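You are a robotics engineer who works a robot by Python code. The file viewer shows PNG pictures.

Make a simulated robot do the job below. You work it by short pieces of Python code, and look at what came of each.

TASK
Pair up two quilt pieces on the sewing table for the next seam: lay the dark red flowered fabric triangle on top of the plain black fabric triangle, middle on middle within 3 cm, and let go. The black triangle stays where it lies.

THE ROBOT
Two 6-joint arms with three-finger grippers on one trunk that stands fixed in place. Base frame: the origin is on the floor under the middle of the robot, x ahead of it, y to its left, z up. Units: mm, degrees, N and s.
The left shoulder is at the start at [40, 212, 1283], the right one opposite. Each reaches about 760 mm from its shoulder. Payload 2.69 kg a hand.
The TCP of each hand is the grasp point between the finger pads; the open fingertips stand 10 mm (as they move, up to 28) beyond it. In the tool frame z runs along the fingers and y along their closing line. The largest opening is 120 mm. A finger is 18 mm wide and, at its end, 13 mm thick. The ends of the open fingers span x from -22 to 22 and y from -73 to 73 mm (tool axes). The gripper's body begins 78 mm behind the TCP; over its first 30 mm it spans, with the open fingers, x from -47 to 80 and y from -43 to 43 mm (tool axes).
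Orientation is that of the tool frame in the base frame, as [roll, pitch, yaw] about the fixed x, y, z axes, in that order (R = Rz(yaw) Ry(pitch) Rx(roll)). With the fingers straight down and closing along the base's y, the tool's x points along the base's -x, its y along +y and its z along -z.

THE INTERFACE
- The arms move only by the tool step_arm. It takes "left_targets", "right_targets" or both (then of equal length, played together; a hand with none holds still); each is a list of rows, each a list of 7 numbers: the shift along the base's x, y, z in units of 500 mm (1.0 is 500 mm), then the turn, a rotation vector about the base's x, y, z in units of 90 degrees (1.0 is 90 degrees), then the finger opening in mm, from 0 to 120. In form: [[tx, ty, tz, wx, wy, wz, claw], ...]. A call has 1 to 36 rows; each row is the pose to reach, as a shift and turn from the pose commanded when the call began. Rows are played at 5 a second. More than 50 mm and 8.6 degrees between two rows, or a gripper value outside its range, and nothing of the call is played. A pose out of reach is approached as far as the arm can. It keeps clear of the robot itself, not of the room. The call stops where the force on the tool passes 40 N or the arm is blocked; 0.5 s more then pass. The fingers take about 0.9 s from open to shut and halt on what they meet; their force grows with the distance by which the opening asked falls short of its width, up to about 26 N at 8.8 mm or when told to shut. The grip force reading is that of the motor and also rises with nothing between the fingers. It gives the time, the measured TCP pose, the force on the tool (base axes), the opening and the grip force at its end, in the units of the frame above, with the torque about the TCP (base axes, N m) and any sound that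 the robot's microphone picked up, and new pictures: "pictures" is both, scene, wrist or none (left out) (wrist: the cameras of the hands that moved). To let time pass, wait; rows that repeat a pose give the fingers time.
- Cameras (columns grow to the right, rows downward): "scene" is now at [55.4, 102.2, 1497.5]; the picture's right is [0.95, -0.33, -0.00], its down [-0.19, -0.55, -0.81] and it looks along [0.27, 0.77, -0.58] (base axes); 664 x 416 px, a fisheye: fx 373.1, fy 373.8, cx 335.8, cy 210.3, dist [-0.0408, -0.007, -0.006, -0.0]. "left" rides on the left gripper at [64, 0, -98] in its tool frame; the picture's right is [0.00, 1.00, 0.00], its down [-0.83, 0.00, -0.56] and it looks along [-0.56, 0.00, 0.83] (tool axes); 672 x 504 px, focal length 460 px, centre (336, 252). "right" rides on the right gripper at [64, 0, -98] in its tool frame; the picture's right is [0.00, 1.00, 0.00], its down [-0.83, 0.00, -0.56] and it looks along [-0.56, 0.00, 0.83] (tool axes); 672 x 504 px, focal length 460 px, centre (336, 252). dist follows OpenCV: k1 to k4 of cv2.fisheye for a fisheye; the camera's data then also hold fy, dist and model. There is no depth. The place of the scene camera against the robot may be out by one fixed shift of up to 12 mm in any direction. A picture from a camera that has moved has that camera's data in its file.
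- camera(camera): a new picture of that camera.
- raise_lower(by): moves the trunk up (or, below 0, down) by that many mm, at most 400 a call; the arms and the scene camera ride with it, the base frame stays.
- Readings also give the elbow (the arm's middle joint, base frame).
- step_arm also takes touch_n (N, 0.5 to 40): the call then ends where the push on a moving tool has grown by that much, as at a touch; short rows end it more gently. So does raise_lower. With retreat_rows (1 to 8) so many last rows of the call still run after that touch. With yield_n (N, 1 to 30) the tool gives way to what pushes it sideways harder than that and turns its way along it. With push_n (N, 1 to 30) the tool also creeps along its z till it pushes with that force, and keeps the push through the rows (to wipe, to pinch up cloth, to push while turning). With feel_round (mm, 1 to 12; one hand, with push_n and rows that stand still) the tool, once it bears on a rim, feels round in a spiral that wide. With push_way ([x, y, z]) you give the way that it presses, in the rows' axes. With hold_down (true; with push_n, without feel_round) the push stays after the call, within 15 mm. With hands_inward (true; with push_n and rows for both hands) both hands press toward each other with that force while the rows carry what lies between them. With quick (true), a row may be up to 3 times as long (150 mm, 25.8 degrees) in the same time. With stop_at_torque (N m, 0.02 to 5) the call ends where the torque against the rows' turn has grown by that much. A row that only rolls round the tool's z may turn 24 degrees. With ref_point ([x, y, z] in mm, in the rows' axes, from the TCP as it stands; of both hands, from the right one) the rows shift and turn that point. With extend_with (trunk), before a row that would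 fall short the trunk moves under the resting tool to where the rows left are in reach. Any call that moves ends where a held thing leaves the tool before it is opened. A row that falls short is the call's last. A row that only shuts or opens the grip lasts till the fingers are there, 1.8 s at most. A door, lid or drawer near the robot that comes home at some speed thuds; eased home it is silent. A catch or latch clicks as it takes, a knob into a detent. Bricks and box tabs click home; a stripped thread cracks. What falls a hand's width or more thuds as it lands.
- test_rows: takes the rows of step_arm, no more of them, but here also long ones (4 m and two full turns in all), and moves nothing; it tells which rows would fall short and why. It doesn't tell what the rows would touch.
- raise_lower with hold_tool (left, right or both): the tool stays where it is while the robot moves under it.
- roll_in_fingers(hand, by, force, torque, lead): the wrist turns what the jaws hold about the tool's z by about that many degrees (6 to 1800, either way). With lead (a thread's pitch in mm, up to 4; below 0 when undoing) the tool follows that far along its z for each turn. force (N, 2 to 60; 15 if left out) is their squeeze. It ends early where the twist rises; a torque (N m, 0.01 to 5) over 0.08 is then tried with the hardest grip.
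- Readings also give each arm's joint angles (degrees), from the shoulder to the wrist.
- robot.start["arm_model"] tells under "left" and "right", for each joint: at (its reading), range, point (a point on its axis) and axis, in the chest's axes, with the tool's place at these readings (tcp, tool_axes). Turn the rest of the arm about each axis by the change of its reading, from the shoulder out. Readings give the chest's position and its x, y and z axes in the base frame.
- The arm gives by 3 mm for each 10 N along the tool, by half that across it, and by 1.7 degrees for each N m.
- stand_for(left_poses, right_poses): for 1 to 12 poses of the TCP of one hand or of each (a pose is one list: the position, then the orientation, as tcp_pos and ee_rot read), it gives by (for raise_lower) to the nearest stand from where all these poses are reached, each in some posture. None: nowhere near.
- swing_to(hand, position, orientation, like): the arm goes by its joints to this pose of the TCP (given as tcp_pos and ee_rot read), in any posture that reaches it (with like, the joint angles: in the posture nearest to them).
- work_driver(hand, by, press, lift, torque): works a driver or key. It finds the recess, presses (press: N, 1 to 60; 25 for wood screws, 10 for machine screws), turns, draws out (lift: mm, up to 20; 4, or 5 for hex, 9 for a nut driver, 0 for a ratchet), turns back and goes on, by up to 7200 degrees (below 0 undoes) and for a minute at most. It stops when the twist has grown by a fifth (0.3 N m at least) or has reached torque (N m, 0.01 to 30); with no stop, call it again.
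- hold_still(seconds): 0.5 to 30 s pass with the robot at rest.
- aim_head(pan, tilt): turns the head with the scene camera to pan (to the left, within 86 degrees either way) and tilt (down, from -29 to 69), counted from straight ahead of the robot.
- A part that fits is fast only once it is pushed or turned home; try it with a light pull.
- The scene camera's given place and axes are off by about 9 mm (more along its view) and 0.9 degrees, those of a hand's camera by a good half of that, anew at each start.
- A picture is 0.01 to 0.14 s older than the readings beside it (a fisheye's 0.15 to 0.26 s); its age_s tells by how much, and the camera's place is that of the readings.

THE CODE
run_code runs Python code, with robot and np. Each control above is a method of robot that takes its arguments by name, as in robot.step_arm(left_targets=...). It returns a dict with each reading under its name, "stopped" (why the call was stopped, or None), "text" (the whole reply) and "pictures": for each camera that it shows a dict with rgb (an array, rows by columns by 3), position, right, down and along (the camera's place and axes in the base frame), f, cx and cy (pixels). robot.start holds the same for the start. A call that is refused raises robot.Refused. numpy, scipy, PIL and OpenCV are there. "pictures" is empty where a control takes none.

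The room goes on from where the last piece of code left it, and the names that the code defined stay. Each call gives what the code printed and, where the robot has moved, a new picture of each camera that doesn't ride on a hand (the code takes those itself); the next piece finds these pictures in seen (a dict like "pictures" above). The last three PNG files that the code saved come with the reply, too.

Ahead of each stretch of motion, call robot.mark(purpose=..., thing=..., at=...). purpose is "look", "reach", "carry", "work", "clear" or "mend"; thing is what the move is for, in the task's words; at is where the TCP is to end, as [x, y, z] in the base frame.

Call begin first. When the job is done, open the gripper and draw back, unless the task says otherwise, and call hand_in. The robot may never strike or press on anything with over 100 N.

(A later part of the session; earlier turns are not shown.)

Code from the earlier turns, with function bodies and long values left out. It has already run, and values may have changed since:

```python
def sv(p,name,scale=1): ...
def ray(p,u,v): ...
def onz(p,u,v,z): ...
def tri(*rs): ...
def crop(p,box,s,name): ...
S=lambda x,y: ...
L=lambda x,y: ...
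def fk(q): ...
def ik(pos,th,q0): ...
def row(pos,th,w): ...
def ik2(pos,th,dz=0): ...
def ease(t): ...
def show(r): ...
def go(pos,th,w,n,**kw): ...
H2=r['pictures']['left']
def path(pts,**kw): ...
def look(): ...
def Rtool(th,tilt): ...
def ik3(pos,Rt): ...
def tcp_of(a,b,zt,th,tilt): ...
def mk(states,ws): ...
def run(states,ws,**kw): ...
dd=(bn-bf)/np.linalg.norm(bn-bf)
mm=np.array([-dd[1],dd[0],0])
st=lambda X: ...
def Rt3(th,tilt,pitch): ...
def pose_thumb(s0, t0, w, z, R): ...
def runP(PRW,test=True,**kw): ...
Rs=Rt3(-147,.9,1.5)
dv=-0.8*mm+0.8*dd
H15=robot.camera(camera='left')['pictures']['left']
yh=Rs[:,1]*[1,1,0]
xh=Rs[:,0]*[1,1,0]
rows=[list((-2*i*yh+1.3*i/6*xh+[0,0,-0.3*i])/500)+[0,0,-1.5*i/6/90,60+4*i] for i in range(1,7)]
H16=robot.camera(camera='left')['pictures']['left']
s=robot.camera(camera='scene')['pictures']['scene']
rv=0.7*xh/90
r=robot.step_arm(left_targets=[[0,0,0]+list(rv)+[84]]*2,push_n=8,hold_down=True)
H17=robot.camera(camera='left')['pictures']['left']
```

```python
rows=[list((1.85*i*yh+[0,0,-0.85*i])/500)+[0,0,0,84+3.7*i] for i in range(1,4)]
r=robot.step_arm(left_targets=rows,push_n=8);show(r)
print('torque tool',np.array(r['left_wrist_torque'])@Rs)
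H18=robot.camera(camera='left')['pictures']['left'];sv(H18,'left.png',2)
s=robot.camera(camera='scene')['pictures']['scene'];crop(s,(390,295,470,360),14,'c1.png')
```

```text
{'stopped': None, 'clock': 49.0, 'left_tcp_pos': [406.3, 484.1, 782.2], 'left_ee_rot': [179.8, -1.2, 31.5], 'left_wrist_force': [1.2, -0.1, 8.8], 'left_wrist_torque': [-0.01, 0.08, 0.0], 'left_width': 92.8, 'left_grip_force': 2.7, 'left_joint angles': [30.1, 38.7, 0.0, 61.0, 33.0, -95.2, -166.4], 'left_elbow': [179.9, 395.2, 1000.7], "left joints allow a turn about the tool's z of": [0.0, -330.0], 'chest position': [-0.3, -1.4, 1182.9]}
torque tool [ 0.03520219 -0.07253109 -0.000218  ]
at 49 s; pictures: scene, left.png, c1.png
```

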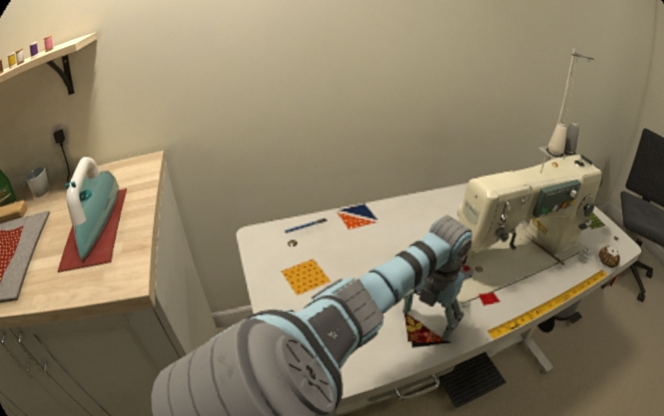

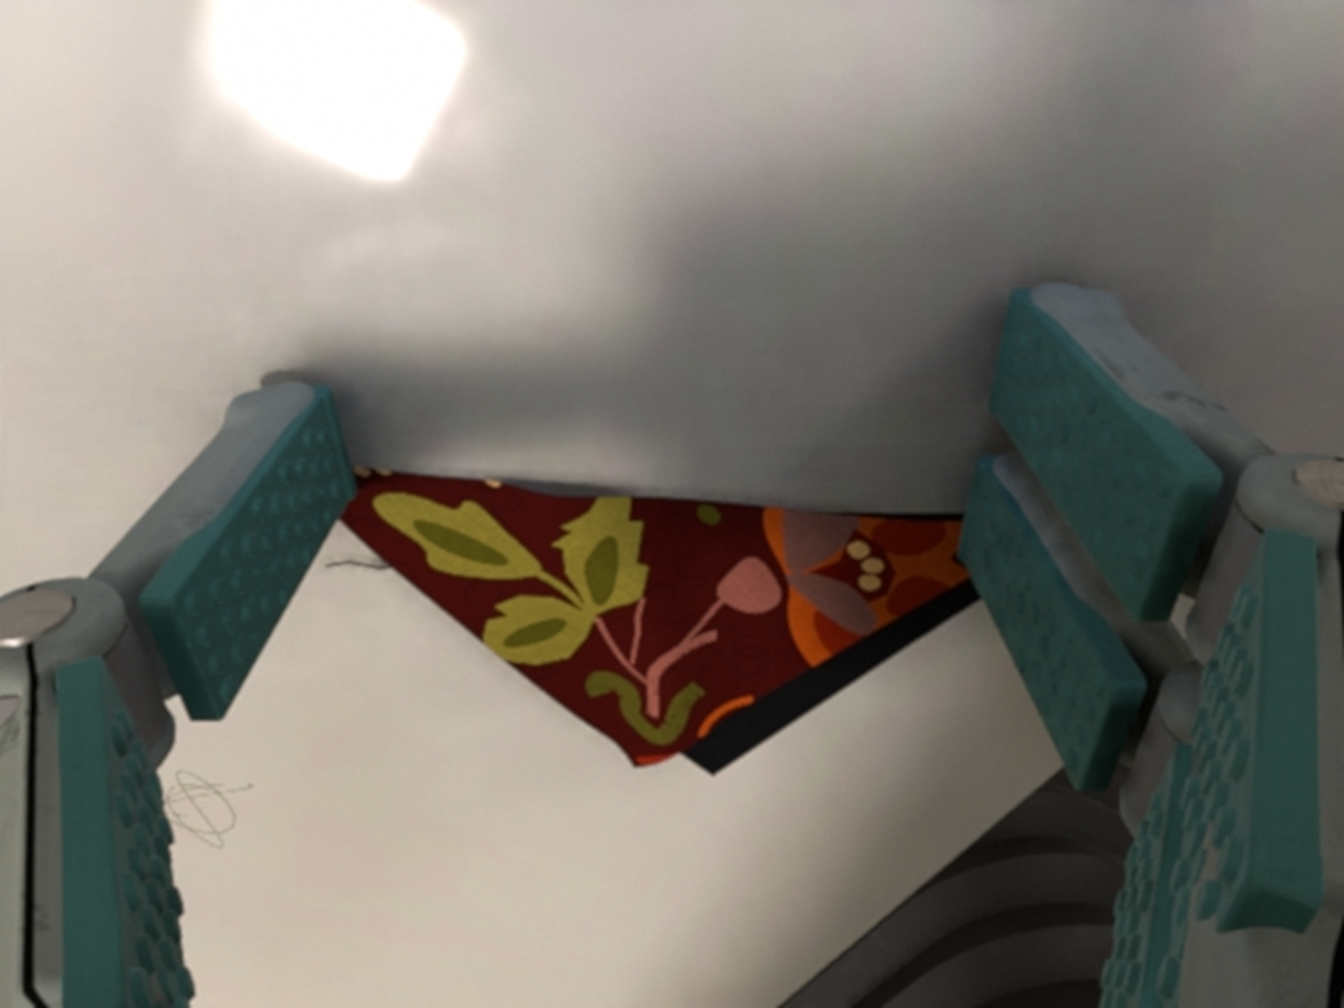

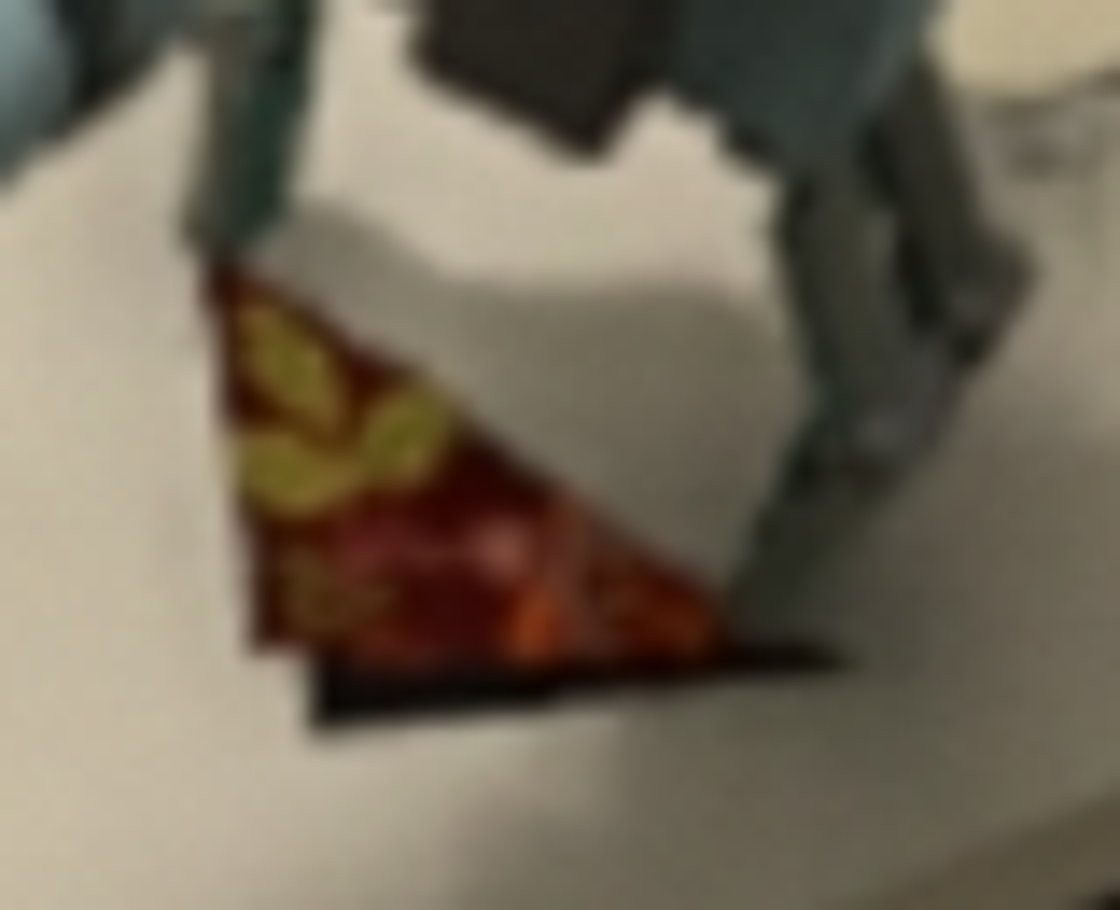

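```python
pn=np.array([406,484.3,780.5])
print(ik3(pn+[-8,-14,110],Rtool(-140,0)))
robot.mark(purpose='clear',thing='dark red flowered fabric triangle',at=list(pn+[-8,-14,110]))
pts=[([0,0,4],0,95.1),([0,0,14],0,95.1),([-1,-1,36],1,102),([-3,-5,66],4,111),([-6,-10,94],7,120),([-8,-14,110],8,120)]
rows=[list(np.array(p)/500)+[0,0,t/90,w] for p,t,w in pts]
t=robot.test_rows(left_targets=rows)['text'];print(t)
if 'every row is in reach' in t:
    r=robot.step_arm(left_targets=rows);show(r)
H19=robot.camera(camera='left')['pictures']['left'];sv(H19,'left.png',2)
s=robot.camera(camera='scene')['pictures']['scene'];crop(s,(390,295,470,360),14,'c1.png')
```

```text
(array([  28.,   39.,    0.,   67.,   34.,  -99., -154.]), np.float64(0.0), [[170.0, 397.0, 1094.0], [398.0, 470.0, 1111.0]])
every row is in reach
{'stopped': None, 'clock': 50.7, 'left_tcp_pos': [398.2, 471.5, 888.4], 'left_ee_rot': [179.9, -1.7, 39.5], 'left_wrist_force': [0.0, 0.3, -0.1], 'left_wrist_torque': [0.0, -0.01, -0.01], 'left_width': 119.5, 'left_grip_force': 0.1, 'left_joint angles': [32.3, 45.7, 0.0, 81.0, 41.4, -114.2, -147.9], 'left_elbow': [172.6, 418.3, 1021.8], "left joints allow a turn about the tool's z of": [20.0, -320.0], 'chest position': [0.9, -0.5, 1181.3]}
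at 51 s; pictures: scene, left.png, c1.png
```

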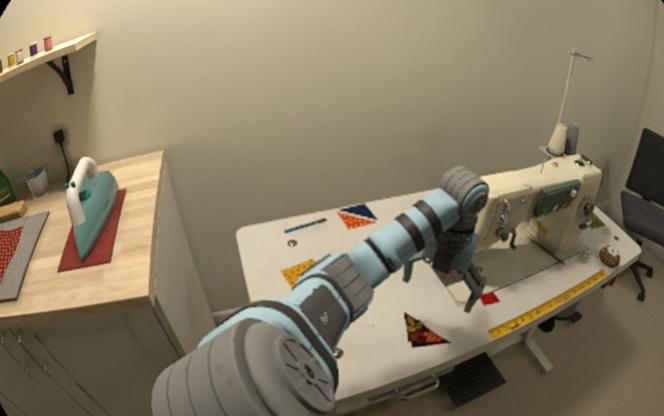

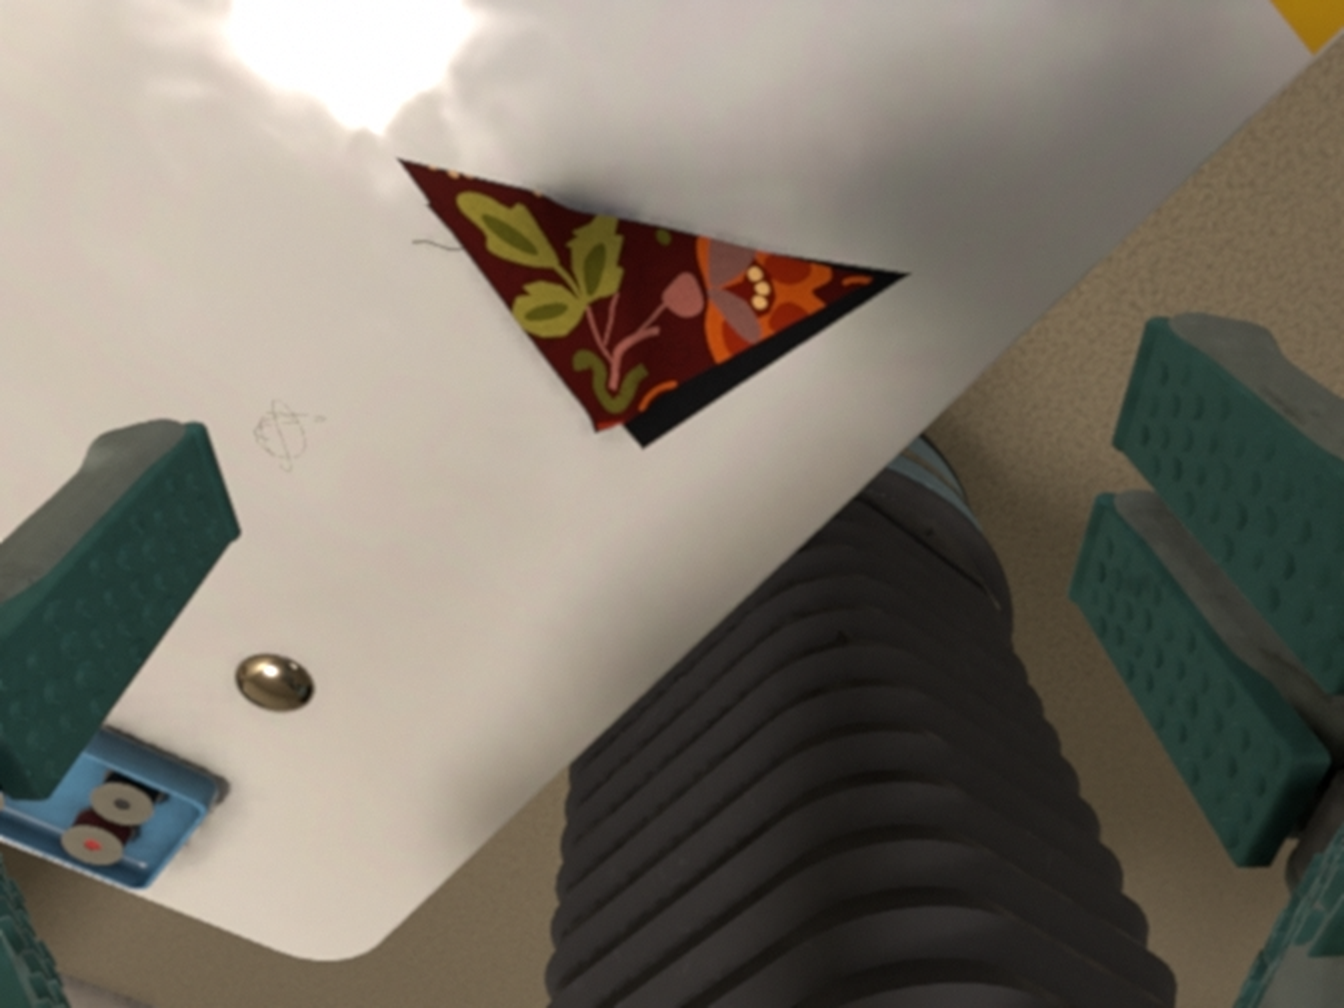

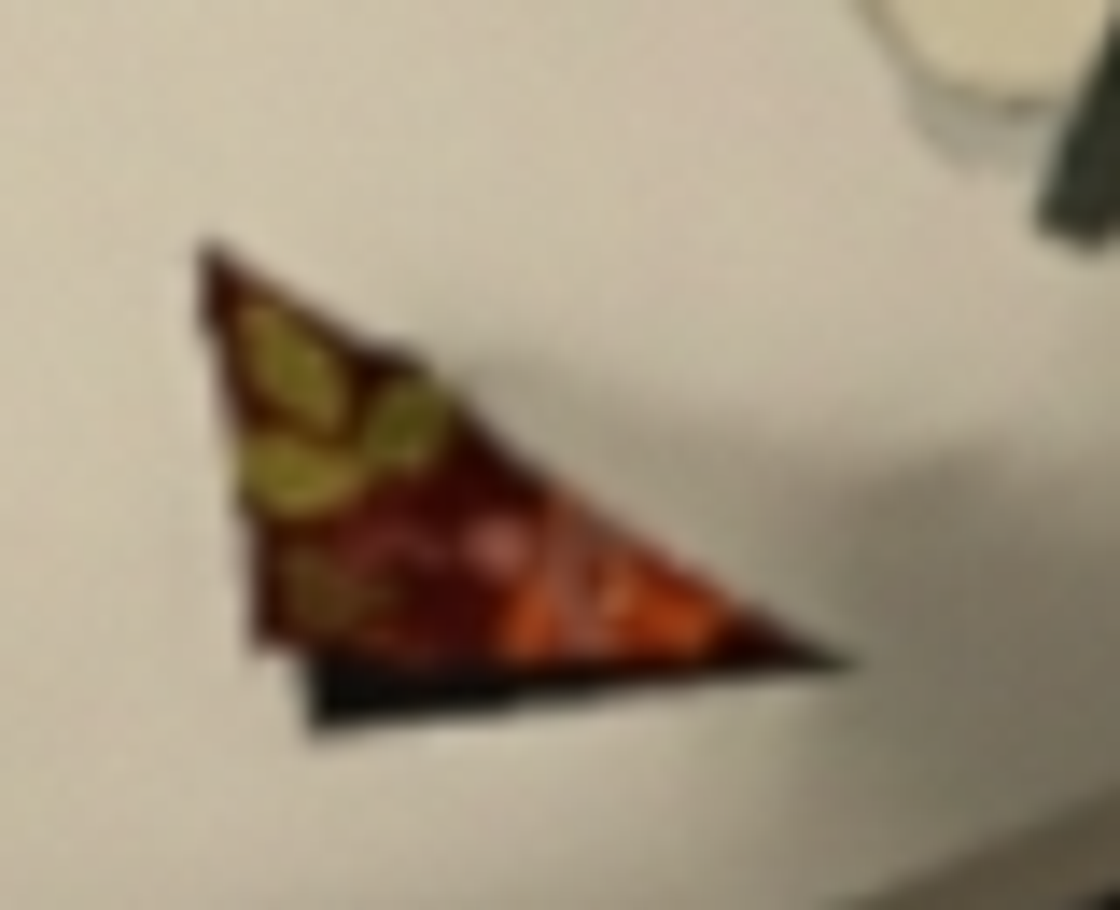

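```python
rf=np.array([onz(H19,*L(*c),761) for c in [(596,433),(396,157),(882,281)]])
bk=np.array([onz(H19,*L(*c),760.5) for c in [(643,449),(426,204),(912,273)]])
print(rf.round(1),bk.round(1),'middles apart',np.linalg.norm((rf.mean(0)-bk.mean(0))[:2]),'red long edge',np.linalg.norm(rf[1]-rf[2]),'black',np.linalg.norm(bk[1]-bk[2]))
print('black middle now',bk.mean(0),'before (same camera side) about [377.8,457.1]; edge angle',np.degrees(np.arctan2(*(bk[1]-bk[2])[[1,0]])),'before 115.6')
```

```text
[[340.9 450.2 761. ]
 [369.8 530.7 761. ]
 [421.4 420.  761. ]] [[344.9 436.8 760.5]
 [364.7 519.5 760.5]
 [427.6 415.4 760.5]] middles apart 9.868733763534424 red long edge 122.11917900820994 black 121.64559855387765
black middle now [379.08677703 457.26417142 760.5       ] before (same camera side) about [377.8,457.1]; edge angle 121.16133067922861 before 115.6
at 51 s; pictures: none, as the robot has not moved
```

Request:
hand_in()

```text
Handed in.
```

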